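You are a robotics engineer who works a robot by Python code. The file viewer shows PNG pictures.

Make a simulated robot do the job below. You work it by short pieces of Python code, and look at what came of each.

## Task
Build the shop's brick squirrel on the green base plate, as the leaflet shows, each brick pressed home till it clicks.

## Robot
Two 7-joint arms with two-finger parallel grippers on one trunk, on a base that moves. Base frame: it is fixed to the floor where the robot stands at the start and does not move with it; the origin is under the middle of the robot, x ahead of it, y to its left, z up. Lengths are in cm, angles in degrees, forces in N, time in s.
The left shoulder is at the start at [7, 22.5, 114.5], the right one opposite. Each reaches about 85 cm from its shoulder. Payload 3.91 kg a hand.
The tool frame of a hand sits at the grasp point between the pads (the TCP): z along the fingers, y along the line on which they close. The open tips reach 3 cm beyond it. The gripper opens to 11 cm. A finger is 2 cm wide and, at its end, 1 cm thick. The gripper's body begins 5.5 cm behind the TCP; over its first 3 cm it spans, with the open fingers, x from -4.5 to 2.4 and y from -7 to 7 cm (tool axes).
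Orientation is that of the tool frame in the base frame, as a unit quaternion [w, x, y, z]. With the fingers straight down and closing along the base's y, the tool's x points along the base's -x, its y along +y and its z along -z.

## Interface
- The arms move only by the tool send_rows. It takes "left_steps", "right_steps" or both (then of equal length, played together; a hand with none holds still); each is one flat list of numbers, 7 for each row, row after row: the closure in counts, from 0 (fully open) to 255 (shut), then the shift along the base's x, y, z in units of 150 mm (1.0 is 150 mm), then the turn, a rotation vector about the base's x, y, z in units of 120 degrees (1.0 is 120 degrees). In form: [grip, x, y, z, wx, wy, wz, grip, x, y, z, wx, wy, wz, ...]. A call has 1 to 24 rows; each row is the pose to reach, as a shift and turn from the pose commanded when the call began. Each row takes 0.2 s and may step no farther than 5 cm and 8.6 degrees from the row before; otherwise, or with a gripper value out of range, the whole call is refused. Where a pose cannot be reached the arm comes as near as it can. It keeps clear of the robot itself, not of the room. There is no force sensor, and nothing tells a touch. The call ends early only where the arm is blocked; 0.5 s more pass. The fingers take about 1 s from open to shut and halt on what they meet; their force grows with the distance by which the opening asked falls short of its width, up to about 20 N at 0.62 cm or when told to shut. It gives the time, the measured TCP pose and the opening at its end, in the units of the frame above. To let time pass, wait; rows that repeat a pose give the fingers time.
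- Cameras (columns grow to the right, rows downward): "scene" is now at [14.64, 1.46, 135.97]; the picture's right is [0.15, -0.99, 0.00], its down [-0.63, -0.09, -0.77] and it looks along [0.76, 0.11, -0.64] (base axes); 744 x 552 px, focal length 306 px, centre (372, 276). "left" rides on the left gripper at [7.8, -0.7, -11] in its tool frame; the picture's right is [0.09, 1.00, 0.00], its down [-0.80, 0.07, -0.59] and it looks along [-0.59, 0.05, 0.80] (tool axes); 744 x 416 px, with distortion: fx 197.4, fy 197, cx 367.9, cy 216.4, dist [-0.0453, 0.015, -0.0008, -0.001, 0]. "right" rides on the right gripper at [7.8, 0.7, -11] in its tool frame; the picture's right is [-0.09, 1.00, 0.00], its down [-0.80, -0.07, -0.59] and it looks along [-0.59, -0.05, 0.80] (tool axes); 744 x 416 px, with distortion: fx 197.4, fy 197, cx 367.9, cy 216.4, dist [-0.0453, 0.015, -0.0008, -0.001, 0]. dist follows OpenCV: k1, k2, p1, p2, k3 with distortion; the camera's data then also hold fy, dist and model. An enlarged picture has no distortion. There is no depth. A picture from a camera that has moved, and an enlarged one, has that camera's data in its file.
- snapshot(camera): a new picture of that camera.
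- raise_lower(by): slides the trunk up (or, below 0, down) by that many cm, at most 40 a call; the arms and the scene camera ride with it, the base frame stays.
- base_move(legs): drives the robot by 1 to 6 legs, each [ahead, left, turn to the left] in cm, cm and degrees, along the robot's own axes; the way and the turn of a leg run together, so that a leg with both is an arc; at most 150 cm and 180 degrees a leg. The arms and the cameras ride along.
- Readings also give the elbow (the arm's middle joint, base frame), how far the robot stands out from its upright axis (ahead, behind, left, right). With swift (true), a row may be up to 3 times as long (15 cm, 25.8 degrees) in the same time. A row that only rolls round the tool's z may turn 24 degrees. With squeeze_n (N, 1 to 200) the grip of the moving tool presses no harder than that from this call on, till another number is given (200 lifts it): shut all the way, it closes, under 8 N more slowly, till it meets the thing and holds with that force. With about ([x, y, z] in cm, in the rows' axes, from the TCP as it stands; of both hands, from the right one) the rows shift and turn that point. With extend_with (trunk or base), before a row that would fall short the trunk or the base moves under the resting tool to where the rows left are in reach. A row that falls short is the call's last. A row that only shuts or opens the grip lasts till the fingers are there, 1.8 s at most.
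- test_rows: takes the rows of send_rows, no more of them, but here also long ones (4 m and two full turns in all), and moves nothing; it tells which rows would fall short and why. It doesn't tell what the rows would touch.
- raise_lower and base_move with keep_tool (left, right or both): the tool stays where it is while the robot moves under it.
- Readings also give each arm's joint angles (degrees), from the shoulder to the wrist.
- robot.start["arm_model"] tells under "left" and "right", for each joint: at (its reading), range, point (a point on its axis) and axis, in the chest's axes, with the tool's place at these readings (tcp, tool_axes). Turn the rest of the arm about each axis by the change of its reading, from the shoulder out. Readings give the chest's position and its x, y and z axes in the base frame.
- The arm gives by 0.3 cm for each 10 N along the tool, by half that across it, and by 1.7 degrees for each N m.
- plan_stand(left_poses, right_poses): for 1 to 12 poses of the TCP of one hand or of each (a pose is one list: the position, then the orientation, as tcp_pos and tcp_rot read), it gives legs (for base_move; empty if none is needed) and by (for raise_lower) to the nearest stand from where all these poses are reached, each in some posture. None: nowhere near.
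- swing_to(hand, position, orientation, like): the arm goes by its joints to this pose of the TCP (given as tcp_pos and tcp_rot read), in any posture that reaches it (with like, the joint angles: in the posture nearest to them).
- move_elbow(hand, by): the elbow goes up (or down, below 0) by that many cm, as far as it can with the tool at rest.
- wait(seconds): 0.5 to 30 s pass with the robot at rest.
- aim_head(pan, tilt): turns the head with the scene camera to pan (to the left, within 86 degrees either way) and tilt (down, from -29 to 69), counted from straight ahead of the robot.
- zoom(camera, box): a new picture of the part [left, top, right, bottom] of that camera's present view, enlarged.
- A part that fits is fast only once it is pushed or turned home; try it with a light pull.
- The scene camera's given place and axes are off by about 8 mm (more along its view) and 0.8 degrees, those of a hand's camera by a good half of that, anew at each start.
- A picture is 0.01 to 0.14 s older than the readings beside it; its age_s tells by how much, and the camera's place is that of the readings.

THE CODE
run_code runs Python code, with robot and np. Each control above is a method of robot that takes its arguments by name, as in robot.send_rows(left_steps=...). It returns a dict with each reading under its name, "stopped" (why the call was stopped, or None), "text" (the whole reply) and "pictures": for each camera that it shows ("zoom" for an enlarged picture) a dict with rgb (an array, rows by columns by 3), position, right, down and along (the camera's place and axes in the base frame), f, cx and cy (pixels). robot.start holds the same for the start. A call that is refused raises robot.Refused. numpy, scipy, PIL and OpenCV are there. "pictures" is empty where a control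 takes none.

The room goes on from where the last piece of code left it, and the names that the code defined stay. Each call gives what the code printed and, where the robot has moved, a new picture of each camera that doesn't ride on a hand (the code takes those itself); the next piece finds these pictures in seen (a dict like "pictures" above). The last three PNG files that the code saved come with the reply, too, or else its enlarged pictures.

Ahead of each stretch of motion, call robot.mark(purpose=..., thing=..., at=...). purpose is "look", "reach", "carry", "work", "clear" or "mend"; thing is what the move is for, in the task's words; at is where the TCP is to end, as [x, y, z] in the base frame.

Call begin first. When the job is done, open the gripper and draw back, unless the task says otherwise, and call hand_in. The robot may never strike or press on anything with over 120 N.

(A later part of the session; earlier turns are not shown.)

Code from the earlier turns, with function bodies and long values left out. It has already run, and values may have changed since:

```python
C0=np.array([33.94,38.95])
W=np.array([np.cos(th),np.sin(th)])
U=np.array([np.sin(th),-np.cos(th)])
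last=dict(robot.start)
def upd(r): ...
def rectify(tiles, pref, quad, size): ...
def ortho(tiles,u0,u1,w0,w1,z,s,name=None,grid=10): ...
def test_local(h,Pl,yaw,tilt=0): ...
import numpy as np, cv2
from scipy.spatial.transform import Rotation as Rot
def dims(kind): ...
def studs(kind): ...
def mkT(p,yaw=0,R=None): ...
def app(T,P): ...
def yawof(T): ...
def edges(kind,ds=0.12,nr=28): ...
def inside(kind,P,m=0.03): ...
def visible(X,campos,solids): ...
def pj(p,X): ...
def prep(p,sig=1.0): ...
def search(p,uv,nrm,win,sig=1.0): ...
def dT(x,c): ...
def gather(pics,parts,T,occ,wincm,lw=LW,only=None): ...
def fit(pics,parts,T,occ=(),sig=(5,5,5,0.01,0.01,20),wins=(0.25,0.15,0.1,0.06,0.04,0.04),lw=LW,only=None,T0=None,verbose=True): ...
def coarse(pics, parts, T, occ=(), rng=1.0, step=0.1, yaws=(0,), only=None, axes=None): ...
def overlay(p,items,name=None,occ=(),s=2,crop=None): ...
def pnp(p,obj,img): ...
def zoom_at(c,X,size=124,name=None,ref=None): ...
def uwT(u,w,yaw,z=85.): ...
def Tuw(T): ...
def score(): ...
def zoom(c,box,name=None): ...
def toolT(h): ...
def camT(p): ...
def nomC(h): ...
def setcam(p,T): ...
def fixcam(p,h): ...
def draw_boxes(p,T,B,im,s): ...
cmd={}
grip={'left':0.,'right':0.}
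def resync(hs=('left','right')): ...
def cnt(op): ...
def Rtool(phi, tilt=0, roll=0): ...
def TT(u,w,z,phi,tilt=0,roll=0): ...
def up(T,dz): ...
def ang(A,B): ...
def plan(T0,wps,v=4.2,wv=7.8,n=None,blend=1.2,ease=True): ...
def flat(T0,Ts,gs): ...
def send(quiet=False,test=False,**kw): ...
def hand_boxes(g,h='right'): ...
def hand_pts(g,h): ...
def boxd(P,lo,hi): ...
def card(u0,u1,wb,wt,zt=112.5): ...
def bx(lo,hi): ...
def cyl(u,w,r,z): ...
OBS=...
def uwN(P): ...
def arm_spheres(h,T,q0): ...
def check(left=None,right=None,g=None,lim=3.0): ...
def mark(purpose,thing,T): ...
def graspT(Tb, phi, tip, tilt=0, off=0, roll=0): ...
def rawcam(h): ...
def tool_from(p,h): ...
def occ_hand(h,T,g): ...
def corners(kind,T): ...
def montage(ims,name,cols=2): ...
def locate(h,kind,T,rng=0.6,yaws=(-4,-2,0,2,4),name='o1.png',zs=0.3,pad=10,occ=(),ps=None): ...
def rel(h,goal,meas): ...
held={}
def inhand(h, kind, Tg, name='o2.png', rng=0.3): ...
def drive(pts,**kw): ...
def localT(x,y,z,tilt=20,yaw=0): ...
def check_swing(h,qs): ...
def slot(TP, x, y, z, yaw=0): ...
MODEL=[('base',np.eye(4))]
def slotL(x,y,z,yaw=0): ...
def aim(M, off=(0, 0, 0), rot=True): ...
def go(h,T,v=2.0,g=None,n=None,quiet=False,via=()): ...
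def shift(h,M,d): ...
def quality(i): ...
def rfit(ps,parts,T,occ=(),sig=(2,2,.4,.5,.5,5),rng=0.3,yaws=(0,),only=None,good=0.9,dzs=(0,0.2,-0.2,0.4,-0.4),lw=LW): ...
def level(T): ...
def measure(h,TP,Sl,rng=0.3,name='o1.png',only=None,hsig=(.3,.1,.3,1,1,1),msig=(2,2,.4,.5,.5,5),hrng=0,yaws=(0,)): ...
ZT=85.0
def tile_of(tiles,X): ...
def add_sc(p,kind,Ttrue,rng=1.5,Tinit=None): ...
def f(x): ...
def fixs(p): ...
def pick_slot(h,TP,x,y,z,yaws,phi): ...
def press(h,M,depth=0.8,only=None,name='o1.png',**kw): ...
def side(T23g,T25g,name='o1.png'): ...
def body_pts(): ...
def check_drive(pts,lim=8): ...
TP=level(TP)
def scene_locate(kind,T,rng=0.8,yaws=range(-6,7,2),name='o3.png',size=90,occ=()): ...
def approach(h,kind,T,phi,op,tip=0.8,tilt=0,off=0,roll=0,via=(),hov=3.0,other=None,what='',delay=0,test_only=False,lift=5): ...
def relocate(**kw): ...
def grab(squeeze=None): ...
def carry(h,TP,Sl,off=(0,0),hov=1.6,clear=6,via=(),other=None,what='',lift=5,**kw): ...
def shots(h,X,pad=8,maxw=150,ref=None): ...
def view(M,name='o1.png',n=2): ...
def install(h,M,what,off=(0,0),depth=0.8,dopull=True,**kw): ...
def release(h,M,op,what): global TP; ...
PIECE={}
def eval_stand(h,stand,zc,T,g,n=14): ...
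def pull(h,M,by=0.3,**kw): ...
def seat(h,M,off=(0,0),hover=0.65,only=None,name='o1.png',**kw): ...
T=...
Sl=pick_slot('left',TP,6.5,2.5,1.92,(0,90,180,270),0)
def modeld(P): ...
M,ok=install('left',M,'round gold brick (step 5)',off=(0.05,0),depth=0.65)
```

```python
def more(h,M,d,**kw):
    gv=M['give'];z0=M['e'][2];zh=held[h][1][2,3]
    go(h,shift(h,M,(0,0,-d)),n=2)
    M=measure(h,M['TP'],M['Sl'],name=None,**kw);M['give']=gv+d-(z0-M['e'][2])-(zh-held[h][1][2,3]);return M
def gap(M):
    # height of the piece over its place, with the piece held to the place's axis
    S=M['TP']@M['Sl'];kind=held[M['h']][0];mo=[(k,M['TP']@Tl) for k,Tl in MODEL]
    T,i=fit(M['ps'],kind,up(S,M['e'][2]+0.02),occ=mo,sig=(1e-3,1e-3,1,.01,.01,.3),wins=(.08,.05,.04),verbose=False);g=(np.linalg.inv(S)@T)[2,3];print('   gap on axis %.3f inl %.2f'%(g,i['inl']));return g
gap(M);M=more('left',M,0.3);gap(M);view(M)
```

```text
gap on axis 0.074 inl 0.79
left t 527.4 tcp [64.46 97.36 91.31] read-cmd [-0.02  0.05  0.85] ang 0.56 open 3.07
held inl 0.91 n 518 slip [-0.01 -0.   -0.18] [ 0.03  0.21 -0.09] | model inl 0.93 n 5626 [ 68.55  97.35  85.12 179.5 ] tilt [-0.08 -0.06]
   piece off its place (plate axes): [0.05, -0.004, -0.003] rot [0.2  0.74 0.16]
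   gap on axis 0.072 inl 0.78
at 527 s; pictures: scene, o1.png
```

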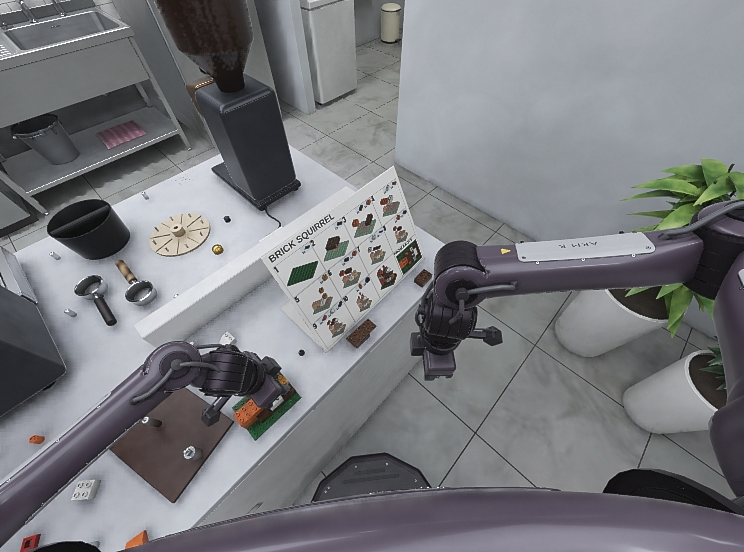

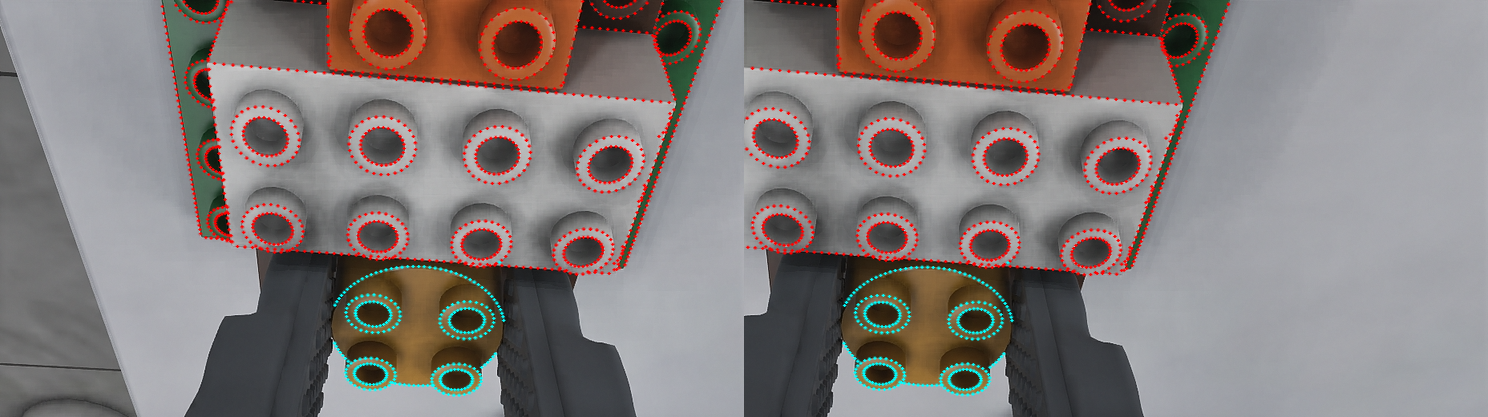

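```python
def crosscheck(c,kind,Sl,TPg,name='o2.png',size=124,hands=True):
    X=(TPg@Sl)[:3,3];p=zoom_at(c,X,size=size);p=fixs(p) if c=='scene' else fixcam(p,c)
    occ=[(b,toolT(h)) for h in cmd for b in hand_boxes(last[h+'_opening'],h)]
    parts=[m for m in MODEL if not (m[0]==kind and np.allclose(m[1],Sl))]
    T2,i=rfit([p],parts,TPg,rng=0.6,yaws=(-1,0,1),sig=(5,5,.3,.3,.3,5),occ=occ+[(kind,TPg@Sl)])
    S=T2@Sl;mo=[(k,T2@Tl) for k,Tl in parts]
    Ta,j=fit([p],kind,S,occ=occ+mo,sig=(1e-3,1e-3,1,.01,.01,.3),wins=(.15,.1,.08),verbose=False)
    Tb,j2=fit([p],kind,S,occ=occ+mo,sig=(1,1,1e-3,.01,.01,.3),wins=(.15,.1,.08),verbose=False)
    d=np.linalg.inv(T2)[:3,:3]@(S[:3,3]-np.array(p['position']))
    print(c,'view dir',d/np.linalg.norm(d),'model inl %.2f'%i['inl'],'| on axis: z %.3f (inl %.2f n %d)'%((np.linalg.inv(S)@Ta)[2,3],j['inl'],j['n']),'| at z=0: xy',np.round((np.linalg.inv(T2)@Tb)[:2,3]-Sl[:2,3],3),'(inl %.2f)'%j2['inl'])
    u,v=pj(p,X).astype(int);l,t=max(0,u-150),max(0,v-110)
    montage([cv2.resize(cv2.convertScaleAbs(p['rgb'][t:t+200,l:l+300],alpha=1.5),None,fx=3,fy=3,interpolation=cv2.INTER_CUBIC)],name)
crosscheck('right','r22',M['Sl'],M['TP'],size=100)
crosscheck('scene','r22',M['Sl'],M['TP'],name='o3.png',size=100)
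```

```text
right view dir [-0.6   0.62 -0.51] model inl 0.73 | on axis: z -0.073 (inl 0.56 n 15) | at z=0: xy [ 0.15 -0.11] (inl 0.66)
scene view dir [-0.01  0.37 -0.93] model inl 0.96 | on axis: z -0.035 (inl 0.58 n 99) | at z=0: xy [ 0.05 -0.  ] (inl 0.97)
at 527 s; pictures: o2.png, o3.png
```

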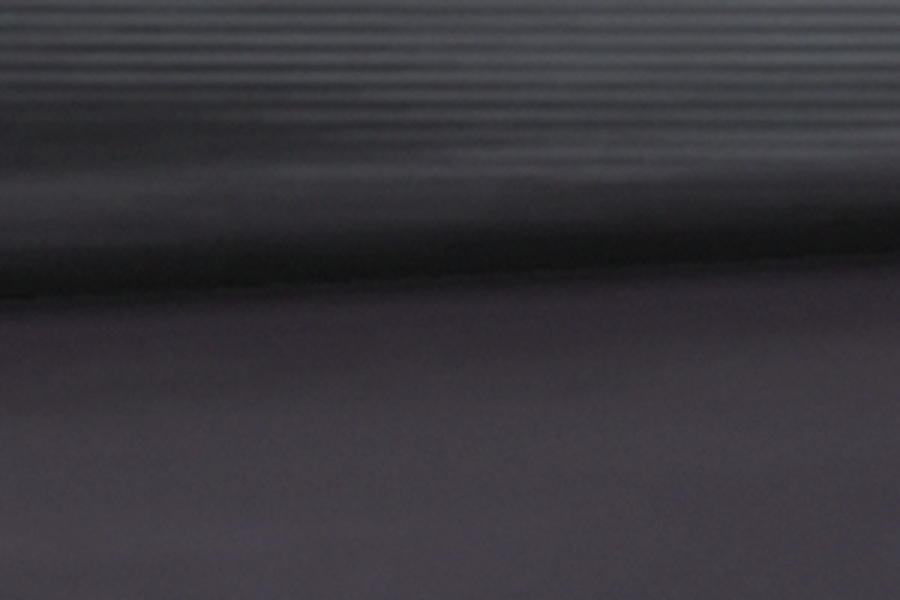

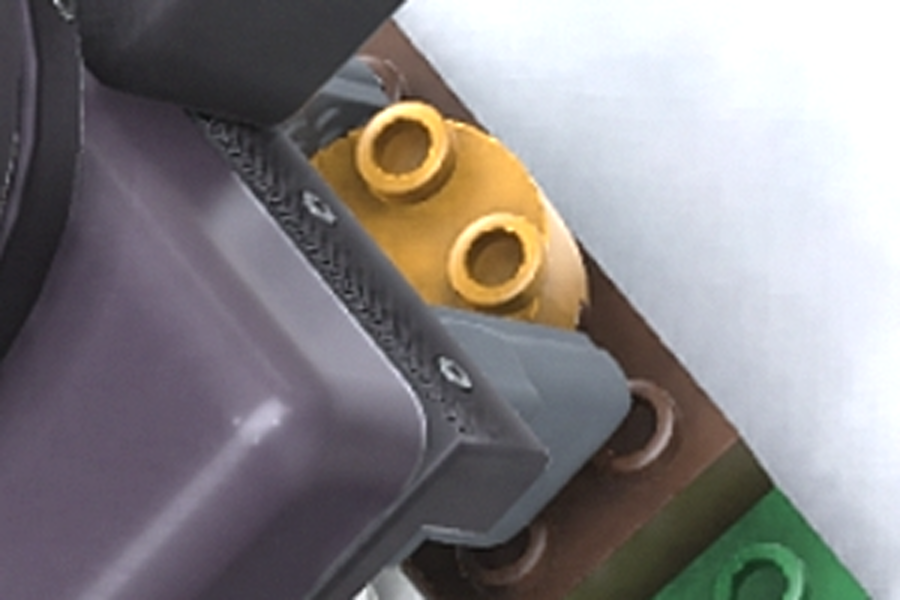

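```python
release('left',M,4.6,'round gold brick')
def fitmodel(h,TPg,only=None,name='o1.png',rng=0.4,parts=None):
    parts=parts or MODEL
    X=np.concatenate([corners(k,TPg@Tl) for k,Tl in parts]);ps=shots(h,X,maxw=150,pad=4)
    T2,i=rfit(ps,parts,level(TPg),rng=rng,yaws=(-1,0,1),only=only,good=0.85)
    if name: montage([overlay(p,[(parts,T2)],s=1) for p in ps[-2:]],name)
    return T2,ps,i
def each(ps,T2,idx=None,occ=()):
    for j,(k,Tl) in enumerate(MODEL):
        if idx is not None and j not in idx: continue
        S=T2@Tl;mo=[(kk,T2@Tll) for jj,(kk,Tll) in enumerate(MODEL) if jj!=j]
        Ta,i=fit(ps,k,S,occ=mo+list(occ),sig=(.2,.2,.2,1,1,1),wins=(.1,.07,.05,.04),verbose=False)
        if i is None: continue
        E=np.linalg.inv(S)@Ta;print(j,k,np.round(Tl[:3,:3]@E[:3,3],3),Tl[:3,:3]@np.degrees(Rot.from_matrix(E[:3,:3]).as_rotvec()),'n',i['n'],'inl %.2f'%i['inl'],'sd',np.round(i['sd'][[2,3,4]],2))
def topT(TPm,x,y,ztop,phi):
    # shut fingertips resting on the studs at height ztop over the plate's top
    P=(TPm@slotL(x,y,ztop+0.44))[:3,3];return mkT(P+[0,0,3.0],R=Rtool(phi))
Tt=tool_from(M['ps'][0],'left')
tp=topT(M['TP'],6.5,2.5,3.84,Tuw(TP)[3]-180)
g=cmd['left'].copy();g[:3,3]+=tp[:3,3]-(up(Tt,0)[:3,3]);g[:3,:3]=tp[:3,:3]@Tt[:3,:3].T@cmd['left'][:3,:3]
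mark('work','press the gold brick and the brown one under it home',tp)
p=plan(cmd['left'],[cmd['left']@mkT([0,0,-2.0]),up(g,1.2)],v=1.5,wv=5)
send(left=(p+[p[-1]],[cnt(4.6)]*len(p)+[255]))
T2,ps,i=fitmodel('left',TP);print(Tuw(T2),i['inl']);each(ps,T2)
print('tips over the studs',(np.linalg.inv(T2@slotL(6.5,2.5,3.84+.44))@tool_from(ps[0],'left')@mkT([0,0,3]))[:3,3])
```

```text
left t 531.1 tcp [63.5  97.29 94.19] read-cmd [-0.23  0.01  0.14] ang 0.11 open 0.02
[ 68.5   97.33  85.16 179.58] 0.8904628883151521
0 base [-0. -0.  0.] [-0.   -0.04 -0.02] n 1436 inl 0.88 sd [0.   0.08 0.08]
1 b24 [-0.03  0.01  0.01] [0.11 0.66 0.2 ] n 218 inl 0.91 sd [0.07 0.61 0.54]
2 b24 [ 0.02  0.01 -0.16] [ 0.55 -0.25 -0.07] n 232 inl 0.70 sd [0.08 0.6  0.69]
nothing seen
4 b24 [-0.   -0.01  0.05] [-0.04  0.41 -0.08] n 175 inl 0.91 sd [0.02 0.43 0.45]
5 b24 [ 0.01  0.   -0.  ] [ 0.08 -0.15  0.08] n 952 inl 1.00 sd [0.01 0.17 0.19]
6 b24 [ 0.01  0.01 -0.01] [ 0.31 -0.15  0.03] n 655 inl 0.98 sd [0.01 0.35 0.36]
7 r22 [ 0.02 -0.01  0.08] [-0.03  0.33  0.03] n 131 inl 0.93 sd [0.08 0.52 0.5 ]
tips over the studs [0.01 0.04 1.21]
at 531 s; pictures: scene, o1.png
```

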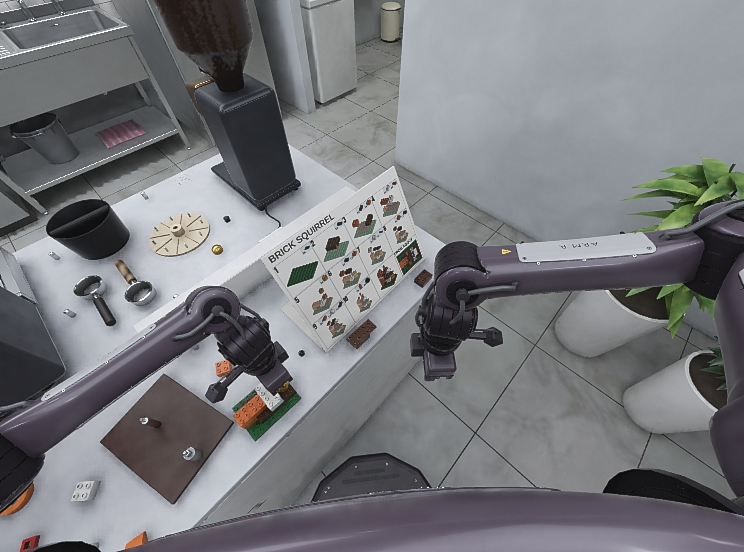

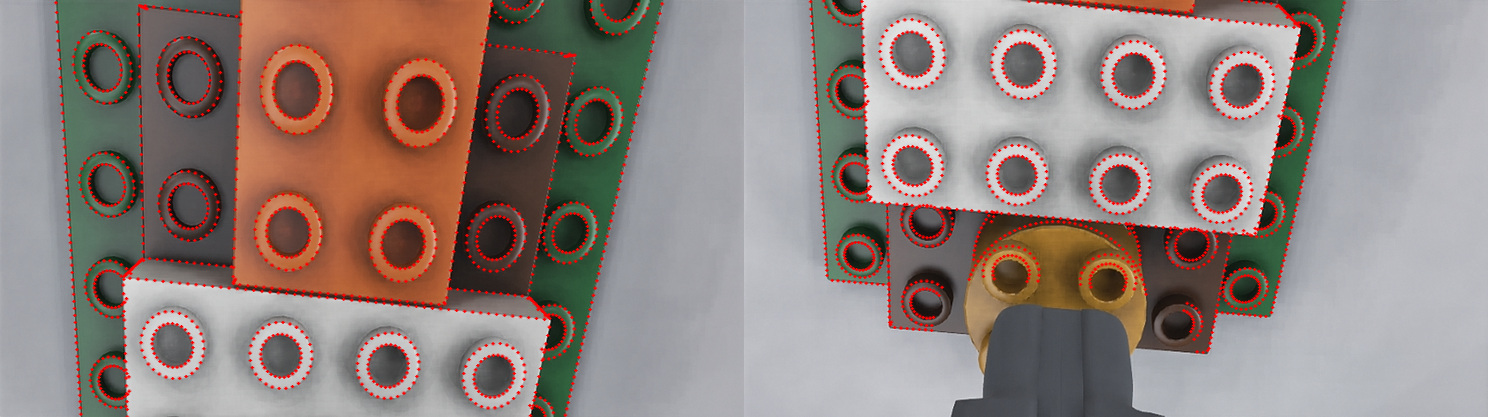

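```python
Th=cmd['left'].copy()
p=[up(Th,-0.8),up(Th,-1.4),up(Th,-2.2),up(Th,-2.9),up(Th,-2.9)]
send(left=(p,255))
send(left=([up(Th,-1.4),up(Th,-0.3),Th],255))
T2,ps,i=fitmodel('left',TP);print(Tuw(T2),i['inl']);each(ps,T2,idx=(4,5,7))
```

```text
left t 532.3 tcp [63.67 97.21 92.84] read-cmd [-0.06 -0.08  1.69] ang 0.24 open 0.02
left t 533.4 tcp [63.6  97.18 94.19] read-cmd [-0.12 -0.1   0.14] ang 0.04 open 0.02
[ 68.31  97.19  85.15 179.75] 0.9289550247239617
4 b24 [-0.03 -0.01  0.04] [-0.14  0.25 -0.13] n 166 inl 0.90 sd [0.02 0.45 0.45]
5 b24 [ 0.01  0.   -0.  ] [ 0.08 -0.13  0.09] n 969 inl 0.99 sd [0.01 0.16 0.18]
7 r22 [-0.01 -0.01  0.02] [-0.01  0.   -0.08] n 117 inl 0.94 sd [0.09 0.57 0.55]
at 533 s; pictures: scene, o1.png
```

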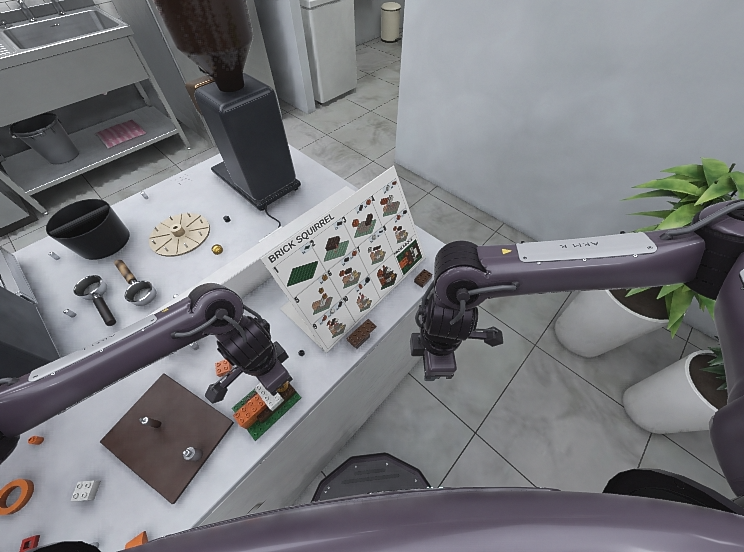

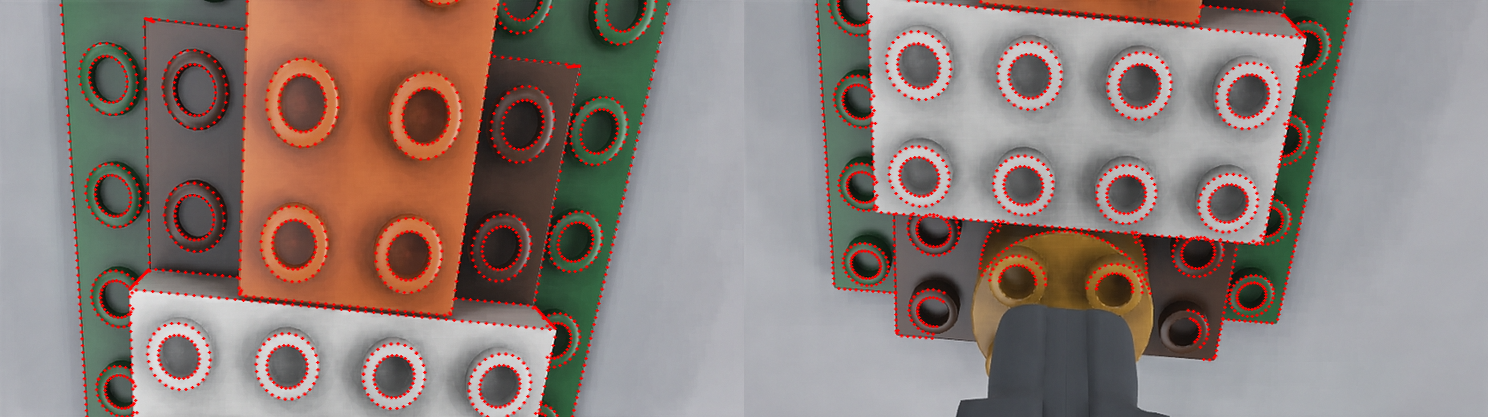

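```python
TP=level(T2);TP[2,3]=ZT
def toppress(h,T2,Tt,x,y,ztop,force=1.7,what='',via=(),hov=1.0,phi=None):
    tp=topT(T2,x,y,ztop,Tuw(cmd[h])[3] if phi is None else phi);g=rel(h,tp,Tt)
    mark('work','press home: '+what,tp)
    p=plan(cmd[h],list(via)+[up(g,hov)],v=2.5)+[up(g,0.2),up(g,-0.45*force),up(g,-force),up(g,-force)]
    return p,g
Tt=tool_from(ps[0],'left')
p1,g1=toppress('left',T2,Tt,4.5,2.5,3.84,what='white 2x4 brick')
p2,g2=toppress('left',T2,Tt,1.5,2.5,3.84,what='orange 2x4 brick')
mark('work','press home: white and orange 2x4 bricks',g1)
send(left=(p1,255))
p=[up(g1,-0.4),up(g1,0.7),up(g1,1.1)]+plan(up(g1,1.1),[up(g2,1.0)],v=2.5)+p2[-4:]
send(left=(p,255))
send(left=([up(g2,-0.4),up(g2,0.8),up(g2,2.0),up(g2,2.5)],255))
T2,ps,i=fitmodel('left',TP);print(Tuw(T2),i['inl']);each(ps,T2)
```

```text
left t 535.2 tcp [66.8  97.33 92.96] read-cmd [-0.01  0.06  1.76] ang 0.41 open 0.02
left t 537.7 tcp [71.55 97.09 92.88] read-cmd [-0.06 -0.17  1.69] ang 0.42 open 0.02
left t 539.0 tcp [71.48 97.32 95.52] read-cmd [-0.13  0.06  0.13] ang 0.39 open 0.02
[ 68.31  97.25  85.05 179.88] 0.9714167807755953
0 base [-0. -0. -0.] [-0.02  0.08 -0.01] n 1459 inl 0.97 sd [0.01 0.06 0.07]
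1 b24 [ 0.03  0.02 -0.01] [ 0.03 -0.33  0.26] n 155 inl 0.99 sd [0.14 0.43 0.49]
2 b24 [ 0.02  0.03 -0.05] [-0.09  0.01  0.53] n 136 inl 0.87 sd [0.13 0.48 0.48]
3 b22 [ 0.01 -0.    0.02] [ 0.13 -0.79  0.07] n 86 inl 0.97 sd [0.09 0.48 0.52]
nothing seen
5 b24 [0.03 0.   0.  ] [ 0.18 -0.22  0.03] n 48 inl 1.00 sd [0.17 0.77 0.64]
6 b24 [-0.02 -0.    0.01] [-0.11  0.35  0.14] n 369 inl 0.96 sd [0.03 0.29 0.29]
nothing seen
at 539 s; pictures: scene, o1.png
```

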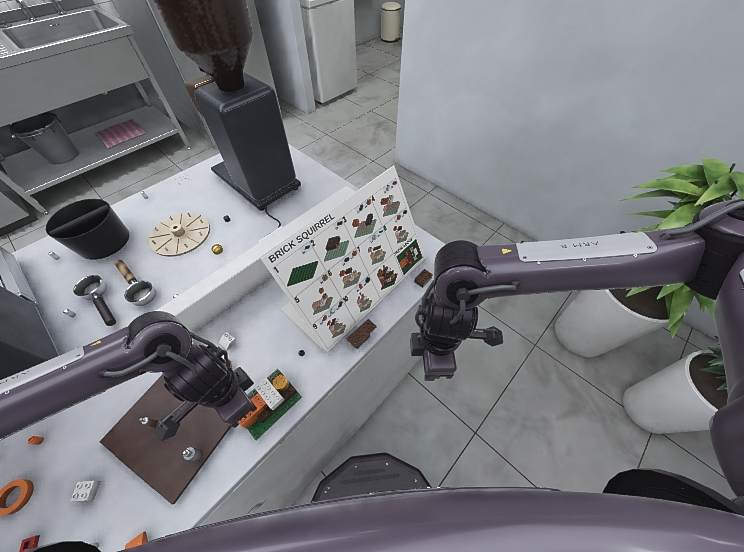

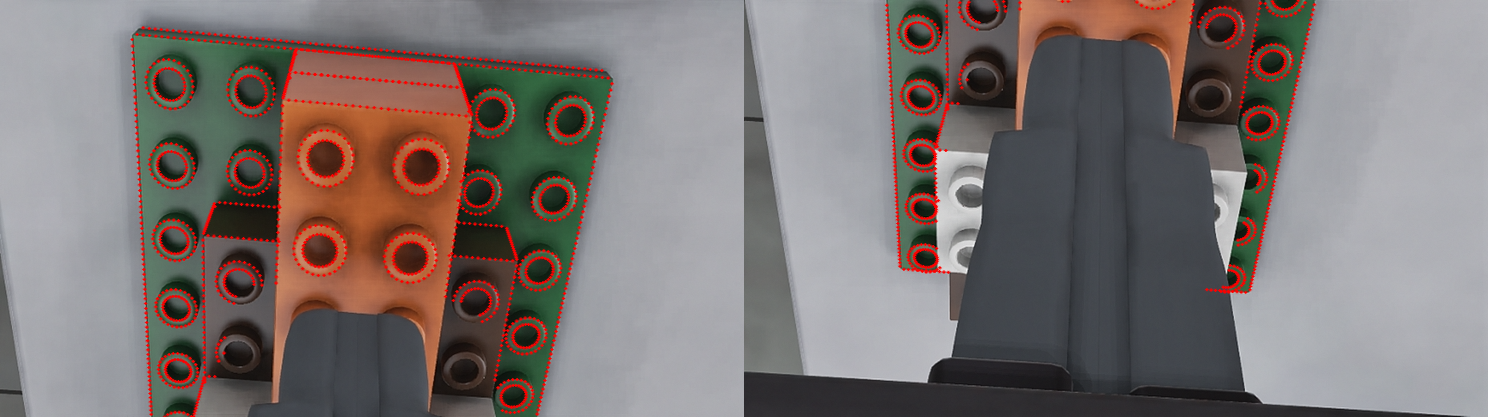

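```python
TP=level(T2);TP[2,3]=ZT
mark('reach','second gold brick (step 5) and orange 2x2 (step 6)',graspT(PIECE['G2'],207,0.9))
pL=plan(cmd['left'],[up(cmd['left'],3),localT(33,21,-41,tilt=0,yaw=-95)]);check(left=pL,g={'left':4.8});t=send(left=(pL,cnt(4.8)),test=True);print(t)
if t.startswith('every'):
    send(left=(pL,cnt(4.8)));print(last['left_joint angles'],last['stands out'])
    rt=[(100,146,-75),(118,137.5,-58)];check_drive(rt)
    for h,T,g in(('right',graspT(PIECE['G2'],207,0.9),4.8),('left',graspT(PIECE['O3'],-23,0.8),4.8)):
        hb,o=eval_stand(h,rt[-1],142.3,T,g,n=10);print(h,hb,o)
```

```text
rows 8 near: {} {'left': [48.0, 57.0, -73.0, 119.0, -83.0, -28.0, 52.0], 'right': [78.0, 41.0, -107.0, 116.0, -71.0, -19.0, 78.0]}
every row is in reach
left t 541.1 tcp [ 67.45  97.89 100.88] read-cmd [-0.14 -0.14  0.03] ang 0.12 open 4.83
[64.4, 58.2, -92.6, 120.9, -75.2, -23.9, 54.8] [42.8, 26.5, 53.6, 48.2]
{'arm model': (6.4, 0.0, 0.0), 'base counter': (3.7, 0.0, 0.2), 'arm post1': (4.3, 0.0, 0.2), 'arm presscol': (-1.0, 1.0, 1.0), 'arm presshead': (-1.0, 1.0, 1.0), 'arm lever': (-0.4, 1.0, 1.0)}
right (5.6, 'pressbase') [(1.3, [32, 2, -2, 45, -10, -77, -75]), (1.5, [62, 2, -77, 2, -62, -12, -1]), (1.6, [64, -7, 102, 16, 61, 6, 172]), (2.8, [35, 6, -6, 41, -29, -74, -56]), (4.8, [52, 11, -42, 21, -59, -43, -15]), (5.1, [50, 12, -36, 23, -57, -48, -18])]
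left (2.6, 'pressbase') [(6.9, [21, -6, -26, 60, -25, -80, -93]), (6.9, [26, -4, -30, 55, -45, -76, -72]), (6.9, [27, -3, -30, 55, -46, -76, -71]), (6.9, [38, 0, -48, 47, -64, -59, -44]), (6.9, [41, 1, -52, 46, -66, -55, -40]), (6.9, [53, 2, -79, 45, -67, -31, -22]), (6.9, [55, 2, -83, 45, -67, -28, -19])]
at 541 s; pictures: scene
```

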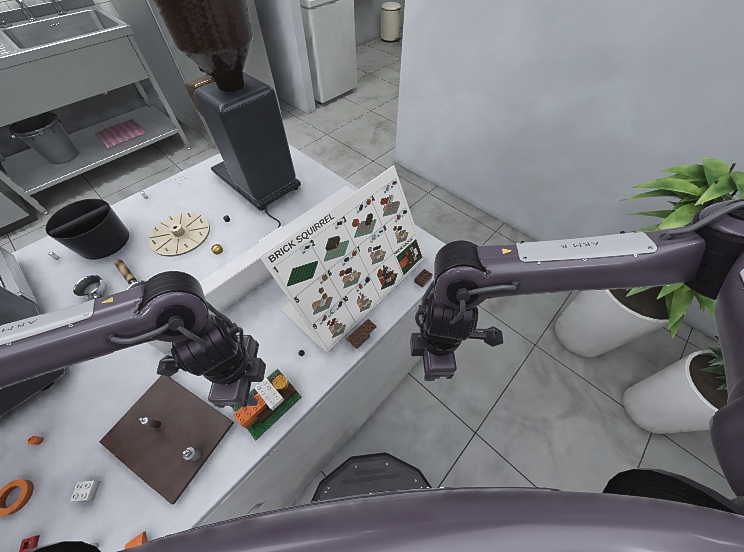

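```python
stand=(108,137.5,-52)
for h,T,g in(('right',graspT(PIECE['G2'],207,0.9),4.8),('left',graspT(PIECE['O3'],-23,0.8),4.8)):
    hb,o=eval_stand(h,stand,133.3,T,g,n=12);print(h,hb,o)
pR=plan(cmd['right'],[localT(29,-24,-41,tilt=0,yaw=80)]);check(right=pR);print(send(right=(pR,None),test=True))
sv=cmd['right'];cmd['right']=pR[-1];rt=[(92,145,-85),stand];check_drive(rt);cmd['right']=sv
```

```text
right (5.6, 'pressbase') [(1.0, [76, -12, 111, 26, 67, 14, 172]), (1.0, [76, -12, 112, 27, 66, 16, 171]), (1.8, [40, 2, 0, 47, -34, -87, -46]), (2.7, [82, 9, -130, 36, -56, 27, 49]), (3.3, [75, 7, -106, 23, -69, 10, 31]), (7.4, [61, 10, -38, 20, -70, -50, -1])]
left (2.6, 'pressbase') [(0.2, [33, -18, -22, 52, 65, -87, 172]), (6.9, [31, -9, -12, 59, -47, -92, -88]), (6.9, [44, -4, -24, 45, -77, -76, -53]), (6.9, [56, 2, -55, 42, -81, -46, -36]), (6.9, [64, 4, -77, 44, -78, -25, -26]), (6.9, [69, 4, -89, 47, -75, -14, -20])]
rows 5 near: {} {'left': [64.0, 58.0, -93.0, 120.0, -75.0, -24.0, 54.0], 'right': [77.0, 66.0, -112.0, 128.0, -66.0, -24.0, 68.0]}
every row is in reach
{'arm model': (6.4, 0.0, 0.0), 'base counter': (4.1, 0.0, 0.0), 'arm post1': (4.3, 0.0, 0.3)}
at 541 s; pictures: scene
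```

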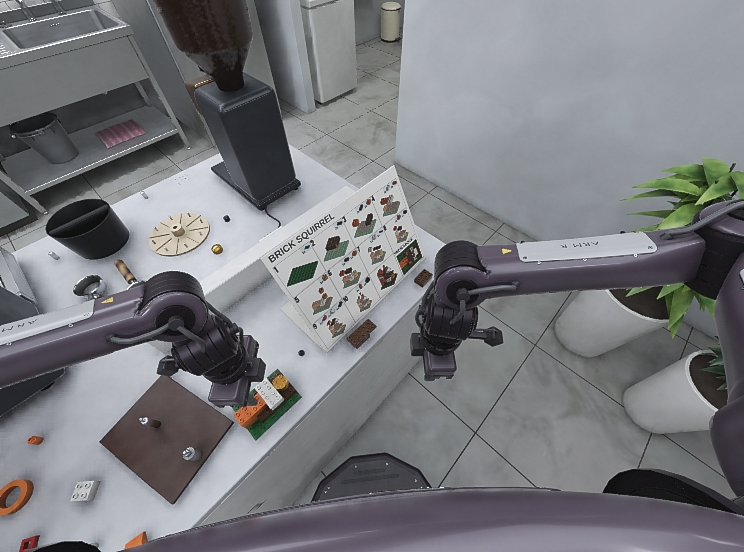

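```python
send(right=(pR,None))
drive(rt)
r=upd(robot.raise_lower(by=-8,keep_tool='both'));print(r['stopped'],r['chest position'],last['left_joint angles'],last['right_joint angles']);resync()
PIECE['G2']=scene_locate('r22',PIECE['G2'],name='o1.png',occ=[]);PIECE['O3']=scene_locate('b22',PIECE['O3'],name='o2.png')
T=PIECE['G2']
for tilt in(0,12):
    approach('right','r22',T,Tuw(T)[3]+180,4.8,tip=0.9,tilt=tilt,via=[TT(110,84,100,205,tilt/2),TT(120,75,98,207,tilt)],lift=2.5,test_only=True)
```

```text
right t 542.5 tcp [ 35.6  130.1  100.93] read-cmd [-0.08  0.07  0.09] ang 0.35 open 4.78
drive None 547.2 [107.53 138.14 -50.4 ]
None [208.76, 50.32, 134.2] [78.2, 60.4, -92.4, 129.8, -83.8, -12.6, 63.9] [86.0, 70.4, -103.4, 137.7, -79.0, -13.5, 75.9]
scene r22 [130.4   74.7   85.04  18.26] 0.9
scene b22 [144.61  96.53  84.93 -23.55] 1.0
rows 13 near: {'right arm lever': (2.1, 12)} {'left': [78.0, 60.0, -92.0, 129.0, -84.0, -12.0, 64.0], 'right': [75.0, 6.0, -117.0, 19.0, -65.0, 21.0, 42.0]}
every row is in reach
rows 13 near: {} {'left': [78.0, 60.0, -92.0, 129.0, -84.0, -12.0, 64.0], 'right': [75.0, 22.0, -105.0, 38.0, -58.0, 16.0, 42.0]}
every row is in reach
at 549 s; pictures: scene, o1.png, o2.png
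```

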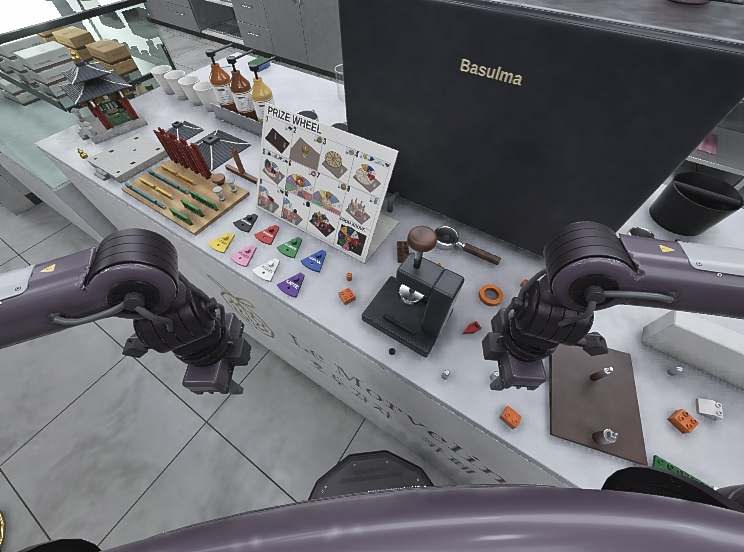

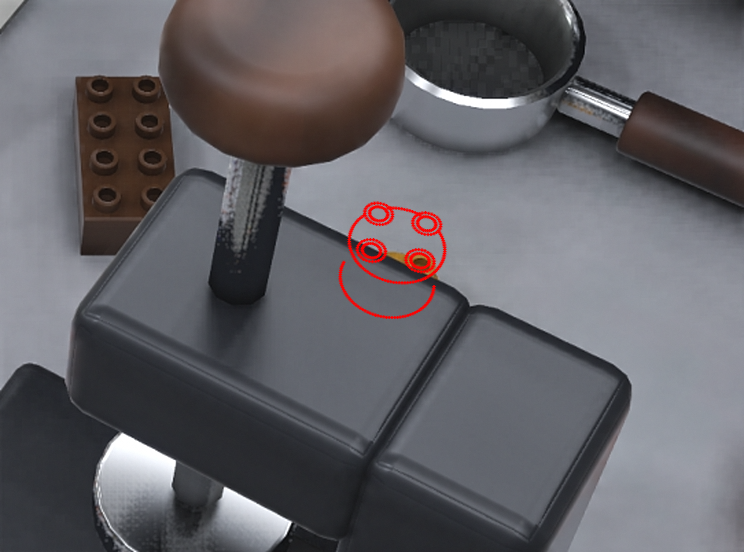

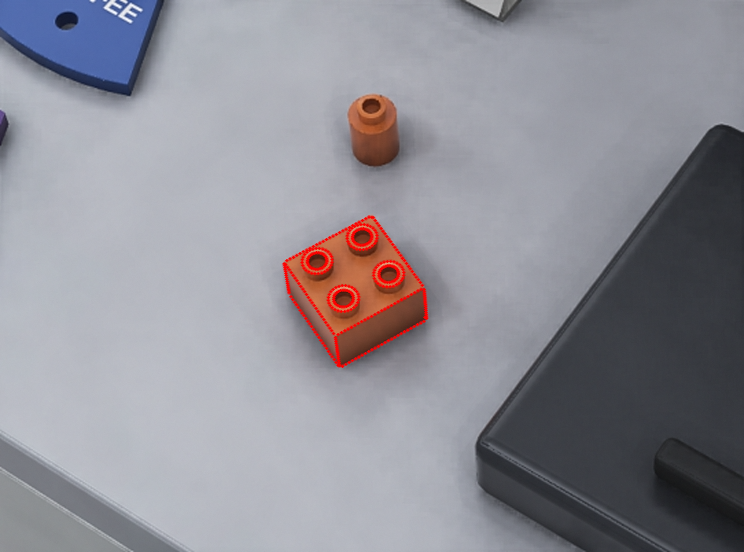

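```python
PIECE['G2']=uwT(130.6,75.6,27);T=PIECE['G2'];TO3=PIECE['O3']
gL=graspT(TO3,Tuw(TO3)[3],0.5);pL=plan(cmd['left'],[up(gL,8),up(gL,3.0)])
if approach('right','r22',T,207,4.8,tip=0.6,tilt=12,via=[TT(110,84,100,205,6),TT(120,75,98,207,12)],lift=2.5,other={'left':(pL,cnt(4.6))},what='second gold brick (step 5) and orange 2x2 (step 6)'):
    print(last['left_joint angles'],last['right_joint angles'])
    TO3=locate('left','b22',TO3,name='o2.png');mL=tool_from(locate.ps[0],'left')
    T=relocate(rng=0.6,yaws=range(-9,10,3));mR=tool_from(locate.ps[0],'right')
    gR=graspT(T,Tuw(T)[3]+180,0.6,tilt=12);gL=graspT(TO3,Tuw(TO3)[3],0.5);check(left=[gL],right=[gR],lim=4)
```

```text
rows 13 near: {'left hand pressbase': (3.0, 12)} {'left': [78.0, 1.0, -106.0, 49.0, -70.0, 2.0, -13.0], 'right': [75.0, 20.0, -108.0, 36.0, -58.0, 19.0, 35.0]}
every row is in reach
left t 552.4 tcp [144.93  96.71  91.33] read-cmd [ 0.33  0.17 -0.1 ] ang 0.04 open 4.62
right t 552.4 tcp [129.34  74.88  91.35] read-cmd [-0.15 -0.15 -0.12] ang 0.21 open 4.78
[84.3, 1.3, -117.1, 56.5, -63.6, 9.4, -4.0] [77.8, 26.5, -103.0, 45.9, -62.0, 14.3, 35.1]
fit n=348 med=0.37px inl=0.94 sd [0.01 0.01 0.03 0.19 0.22 0.16] moved [-0.   -0.12  0.27  0.21  0.15  0.26]
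b22 at [144.18  96.64  85.21 -23.29]
fit n=132 med=0.52px inl=0.84 sd [0.06 0.03 0.08 0.29 0.28 0.42] moved [ 0.04  0.04  0.   -0.01 -0.05 -0.27]
r22 at [130.62  75.23  85.    26.73]
rows 1 near: {'left hand pressbase': (2.4, 0)} {'left': [81.0, -1.0, -119.0, 51.0, -61.0, 10.0, -5.0], 'right': [75.0, 21.0, -105.0, 36.0, -59.0, 18.0, 34.0]}
at 552 s; pictures: scene, o2.png, o1.png
```

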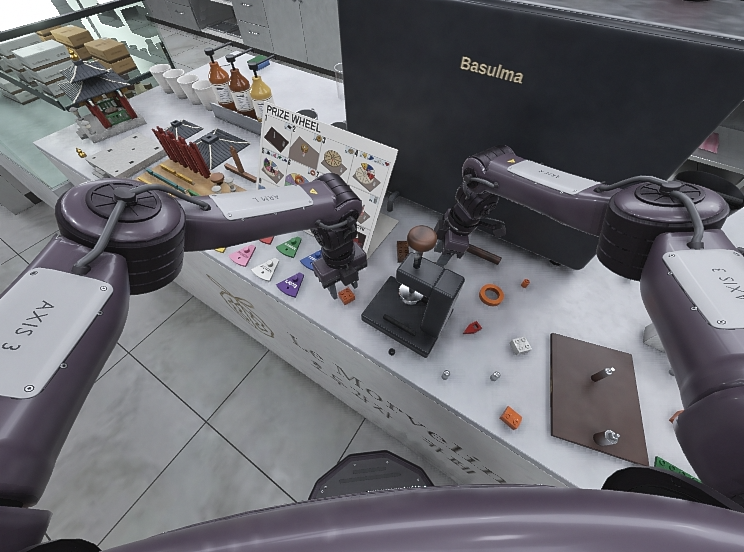

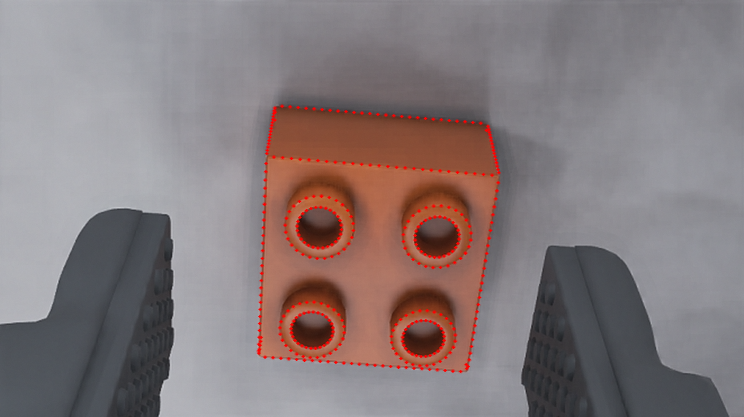

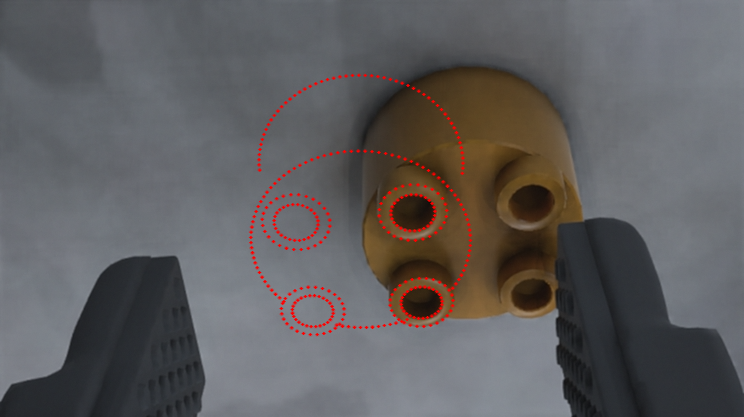

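```python
T=T.copy();T[:3,3]+=1.6*Rtool(207)[:,1]
T=locate('right','r22',T,rng=0.4,yaws=(-3,0,3));mR=tool_from(locate.ps[0],'right')
gR=graspT(T,Tuw(T)[3]+180,0.6,tilt=12);cR=rel('right',gR,mR);cL=rel('left',gL,mL)
pR=plan(cmd['right'],[cR@mkT([0,0,-2.7]),cR],v=1.6);pL=plan(cmd['left'],[cL],n=len(pR))
check(left=pL,right=pR,lim=4);print(send(left=(pL,None),right=(pR,None),test=True))
```

```text
fit n=317 med=0.55px inl=0.89 sd [0.02 0.01 0.03 0.2  0.21 0.23] moved [-0.01  0.01  0.02  0.06 -0.13 -0.  ]
r22 at [129.88  76.66  85.02  26.73]
rows 5 near: {'left hand pressbase': (2.3, 4)} {'left': [81.0, -2.0, -119.0, 50.0, -61.0, 10.0, -6.0], 'right': [75.0, 26.0, -103.0, 47.0, -59.0, 13.0, 36.0]}
every row is in reach
at 552 s; pictures: scene, o1.png
```

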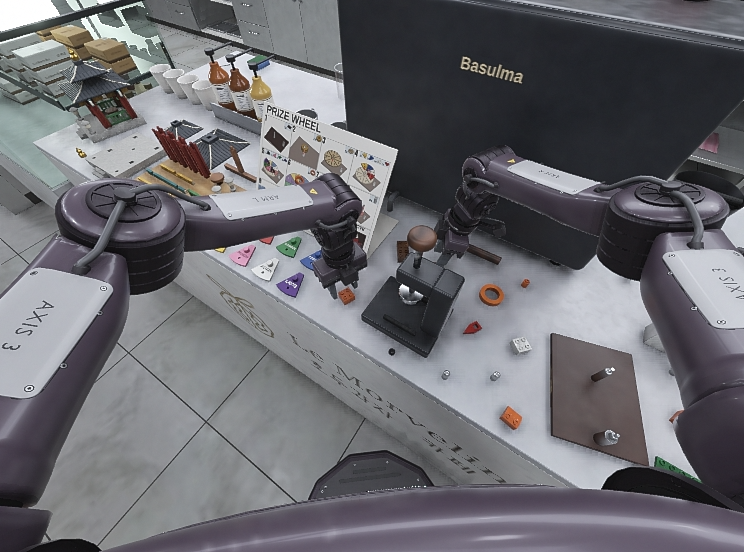

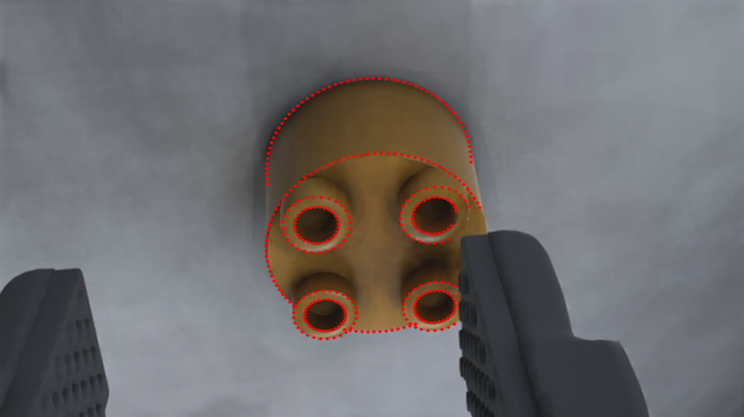

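```python
send(left=(pL+[cL],[grip['left']]*len(pL)+[255]),right=(pR+[cR],[grip['right']]*len(pR)+[255]))
inhand('left','b22',np.linalg.inv(gL)@TO3,name='o1.png');inhand('right','r22',np.linalg.inv(gR)@T,name='o2.png')
mark('carry','second gold brick (step 5) and orange 2x2 (step 6)',TT(63.7,97.3,93,180))
pR=plan(cmd['right'],[cmd['right']@mkT([0,0,-5]),TT(120,76,98,207,12),TT(110,85,100,205,8),localT(32,-22,-33,tilt=4,yaw=80)])
pL=plan(cmd['left'],[up(cmd['left'],7),localT(32,22,-33,tilt=0,yaw=-100)],n=len(pR))
check(left=pL,right=pR);t=send(left=(pL,None),right=(pR,None),test=True);print(t)
if t.startswith('every'):
    send(left=(pL,None),right=(pR,None));print(last['left_joint angles'],last['right_joint angles'])
    LOAD={'left':2,'right':2};rt=[(92,145,-75),(76,139.5,-97)];check_drive(rt)
```

```text
left t 554.7 tcp [144.28  96.57  88.55] read-cmd [ 0.22  0.11 -0.06] ang 0.05 open 3.07
right t 554.7 tcp [129.    76.47  88.55] read-cmd [-0.12  0.07 -0.11] ang 0.34 open 3.02
fit n=299 med=0.31px inl=0.89 sd [0.01 0.02 0.02 0.25 0.34 0.23] moved [-0.01  0.04 -0.02  0.18  0.12  0.16]
in hand [-0.05 -0.    3.52] change [-0.05 -0.    0.02] [-0.06 -0.21 -0.16]
fit n=291 med=0.68px inl=0.78 sd [0.03 0.02 0.03 0.29 0.27 0.28] moved [ 0.07 -0.01 -0.05  0.01 -0.09 -0.14]
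in hand [ 0.05 -0.03  3.65] change [-0.07 -0.03  0.07] [-0.01 -0.08  0.14]
rows 12 near: {'left hand pressbase': (2.6, 0)} {'left': [93.0, 62.0, -110.0, 132.0, -76.0, -10.0, 59.0], 'right': [83.0, 67.0, -99.0, 133.0, -77.0, -11.0, 74.0]}
every row is in reach
left t 558.3 tcp [145.69 126.8  100.51] read-cmd [ 0.15  0.05 -0.27] ang 0.45 open 3.07
right t 558.3 tcp [111.48  98.92 101.09] read-cmd [-0.1   0.13  0.36] ang 0.35 open 3.04
[95.8, 61.5, -112.5, 132.4, -75.1, -9.6, 59.0] [86.7, 67.6, -101.3, 133.6, -76.5, -9.6, 74.5]
{'arm presscol': (5.1, 0.0, 0.0), 'arm presshead': (5.1, 0.0, 0.0), 'base counter': (5.1, 0.0, 0.0), 'arm post1': (4.2, 0.0, 0.7), 'arm model': (7.7, 1.0, 0.4)}
at 558 s; pictures: scene, o1.png, o2.png
```

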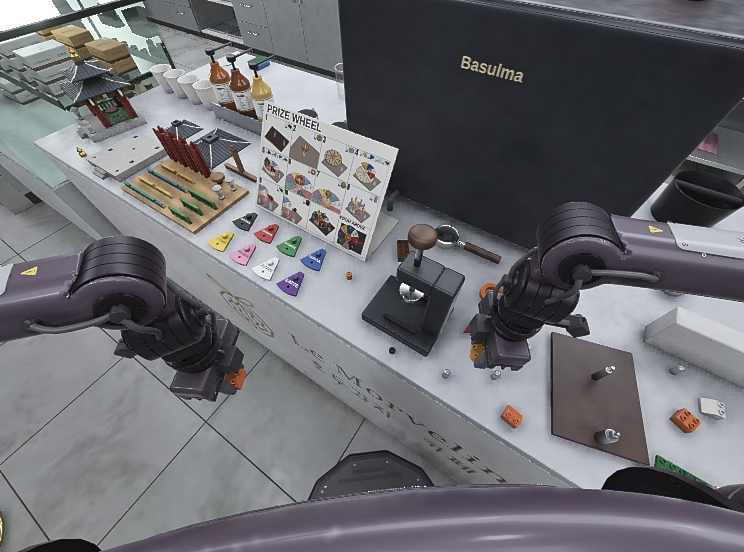

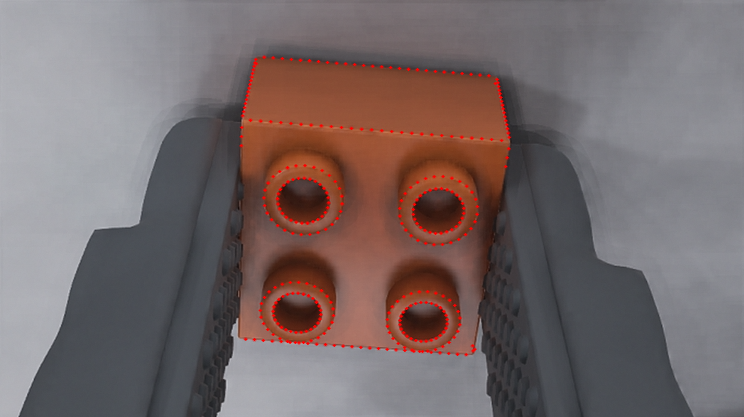

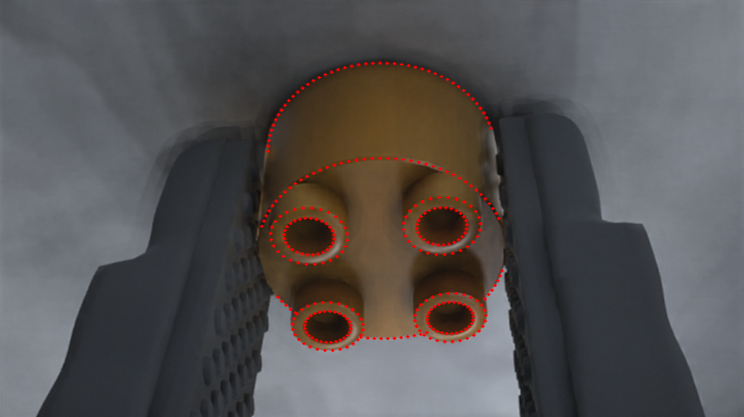

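```python
drive(rt)
Sl=pick_slot('right',TP,6.5,2.5,3.84,(0,90,180,270),180)
M=carry('right',TP,Sl,lift=0,clear=4.5,hov=1.5,what='second gold brick (step 5)',name=None)
if M: view(M)
```

```text
drive None 561.7 [ 75.94 140.13 -97.5 ]
rows 8 near: {'right hand model': (0.0, 7)} {'left': [96.0, 61.0, -112.0, 132.0, -75.0, -9.0, 59.0], 'right': [79.0, 34.0, -103.0, 97.0, -62.0, -5.0, 54.0]}
every row is in reach
right t 564.1 tcp [62.85 97.41 94.6 ] read-cmd [0.04 0.11 0.03] ang 0.38 open 3.04
[79.1, 35.1, -101.2, 99.7, -64.2, -5.6, 55.2]
held inl 0.90 n 657 slip [ 0.01 -0.01 -0.01] [0.16 0.05 0.05] | model inl 0.95 n 2579 [ 68.55  97.2   84.88 179.73] tilt [-0.33 -0.22]
   piece off its place (plate axes): [0.123, -0.277, 1.435] rot [ 0.49 -0.37  0.03]
at 564 s; pictures: scene, o1.png
```

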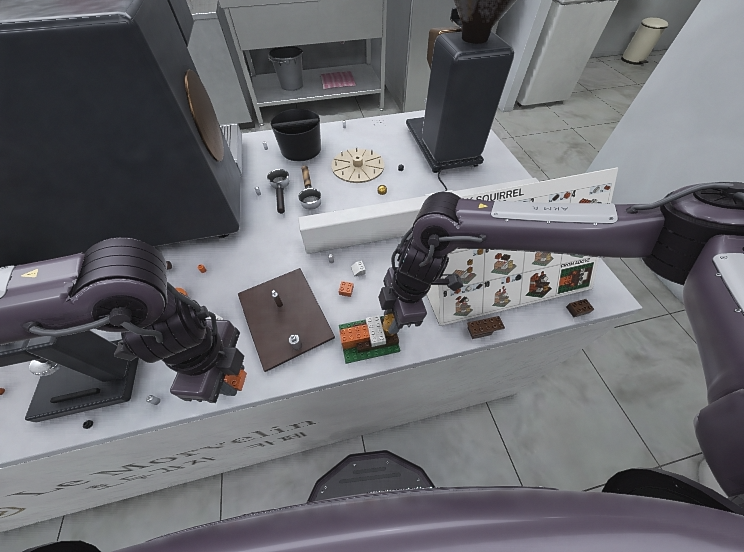

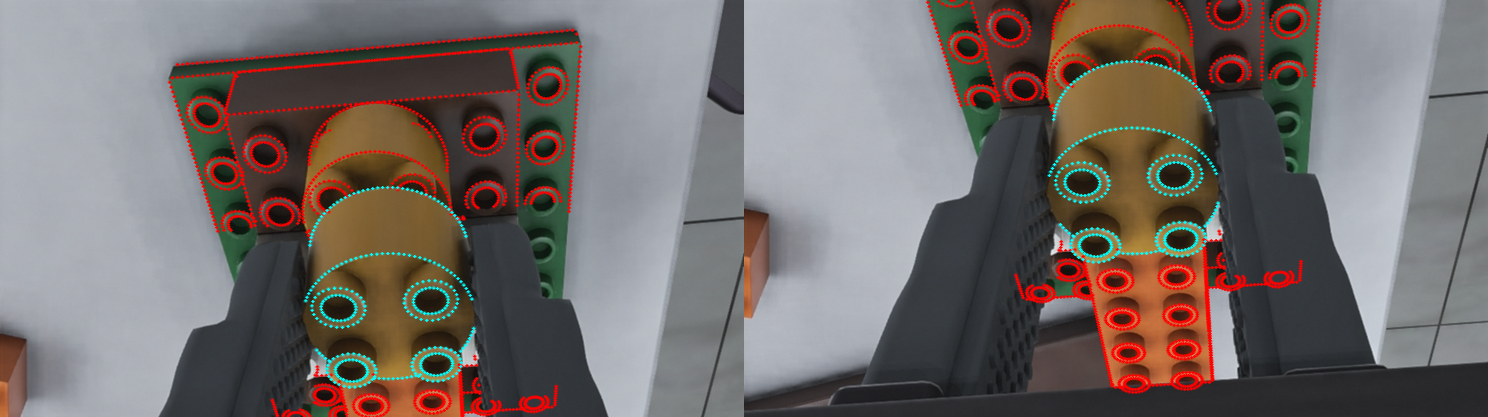

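```python
def install(h,M,what,off=(0,0),depth=0.8,dopull=True,**kw):
    M,ok=seat(h,M,off=off,name=None,**kw)
    if ok:
        mark('work','press home: '+what,cmd[h]);zh=held[h][1][2,3];M=press(h,M,depth=depth,name=None,**kw);M['give']-=max(0,zh-held[h][1][2,3])
        g=gap(M);ok=abs(M['e'][2])<0.06 and np.abs(M['e'][:2]).max()<0.07 and g<0.045
        if ok and dopull:
            M=pull(h,M,**kw);ok=abs(M['e'][2])<0.06
    view(M);print('OK' if ok else 'NOT DONE',held[h][1][:3,3]);return M,ok
M,ok=install('right',M,'second gold brick (step 5)',depth=0.8)
```

```text
held inl 0.91 n 629 slip [-0.   -0.    0.01] [0.07 0.14 0.03] | model inl 0.93 n 2232 [ 68.66  97.11  84.98 179.61] tilt [-0.23 -0.08]
   piece off its place (plate axes): [-0.094, 0.033, 0.733] rot [ 0.03  0.06 -0.01]
held inl 0.90 n 623 slip [-0.01 -0.    0.01] [-0.01 -0.06 -0.  ] | model inl 0.93 n 2210 [ 68.62  97.13  85.03 179.62] tilt [-0.28 -0.1 ]
   piece off its place (plate axes): [0.062, 0.013, 0.305] rot [0.06 0.16 0.06]
right t 566.5 tcp [62.9  97.24 92.98] read-cmd [0.07 0.2  0.84] ang 0.33 open 3.07
held inl 0.91 n 635 slip [-0.02  0.    0.02] [-0.01  0.32  0.  ] | model inl 0.93 n 2226 [ 68.37  97.09  84.89 179.84] tilt [-0.18 -0.09]
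   piece off its place (plate axes): [-0.139, 0.011, -0.114] rot [ 0.09  0.1  -0.15]
   gap on axis 0.015 inl 0.91
NOT DONE [ 0.04 -0.05  3.68]
at 567 s; pictures: scene, o1.png
```

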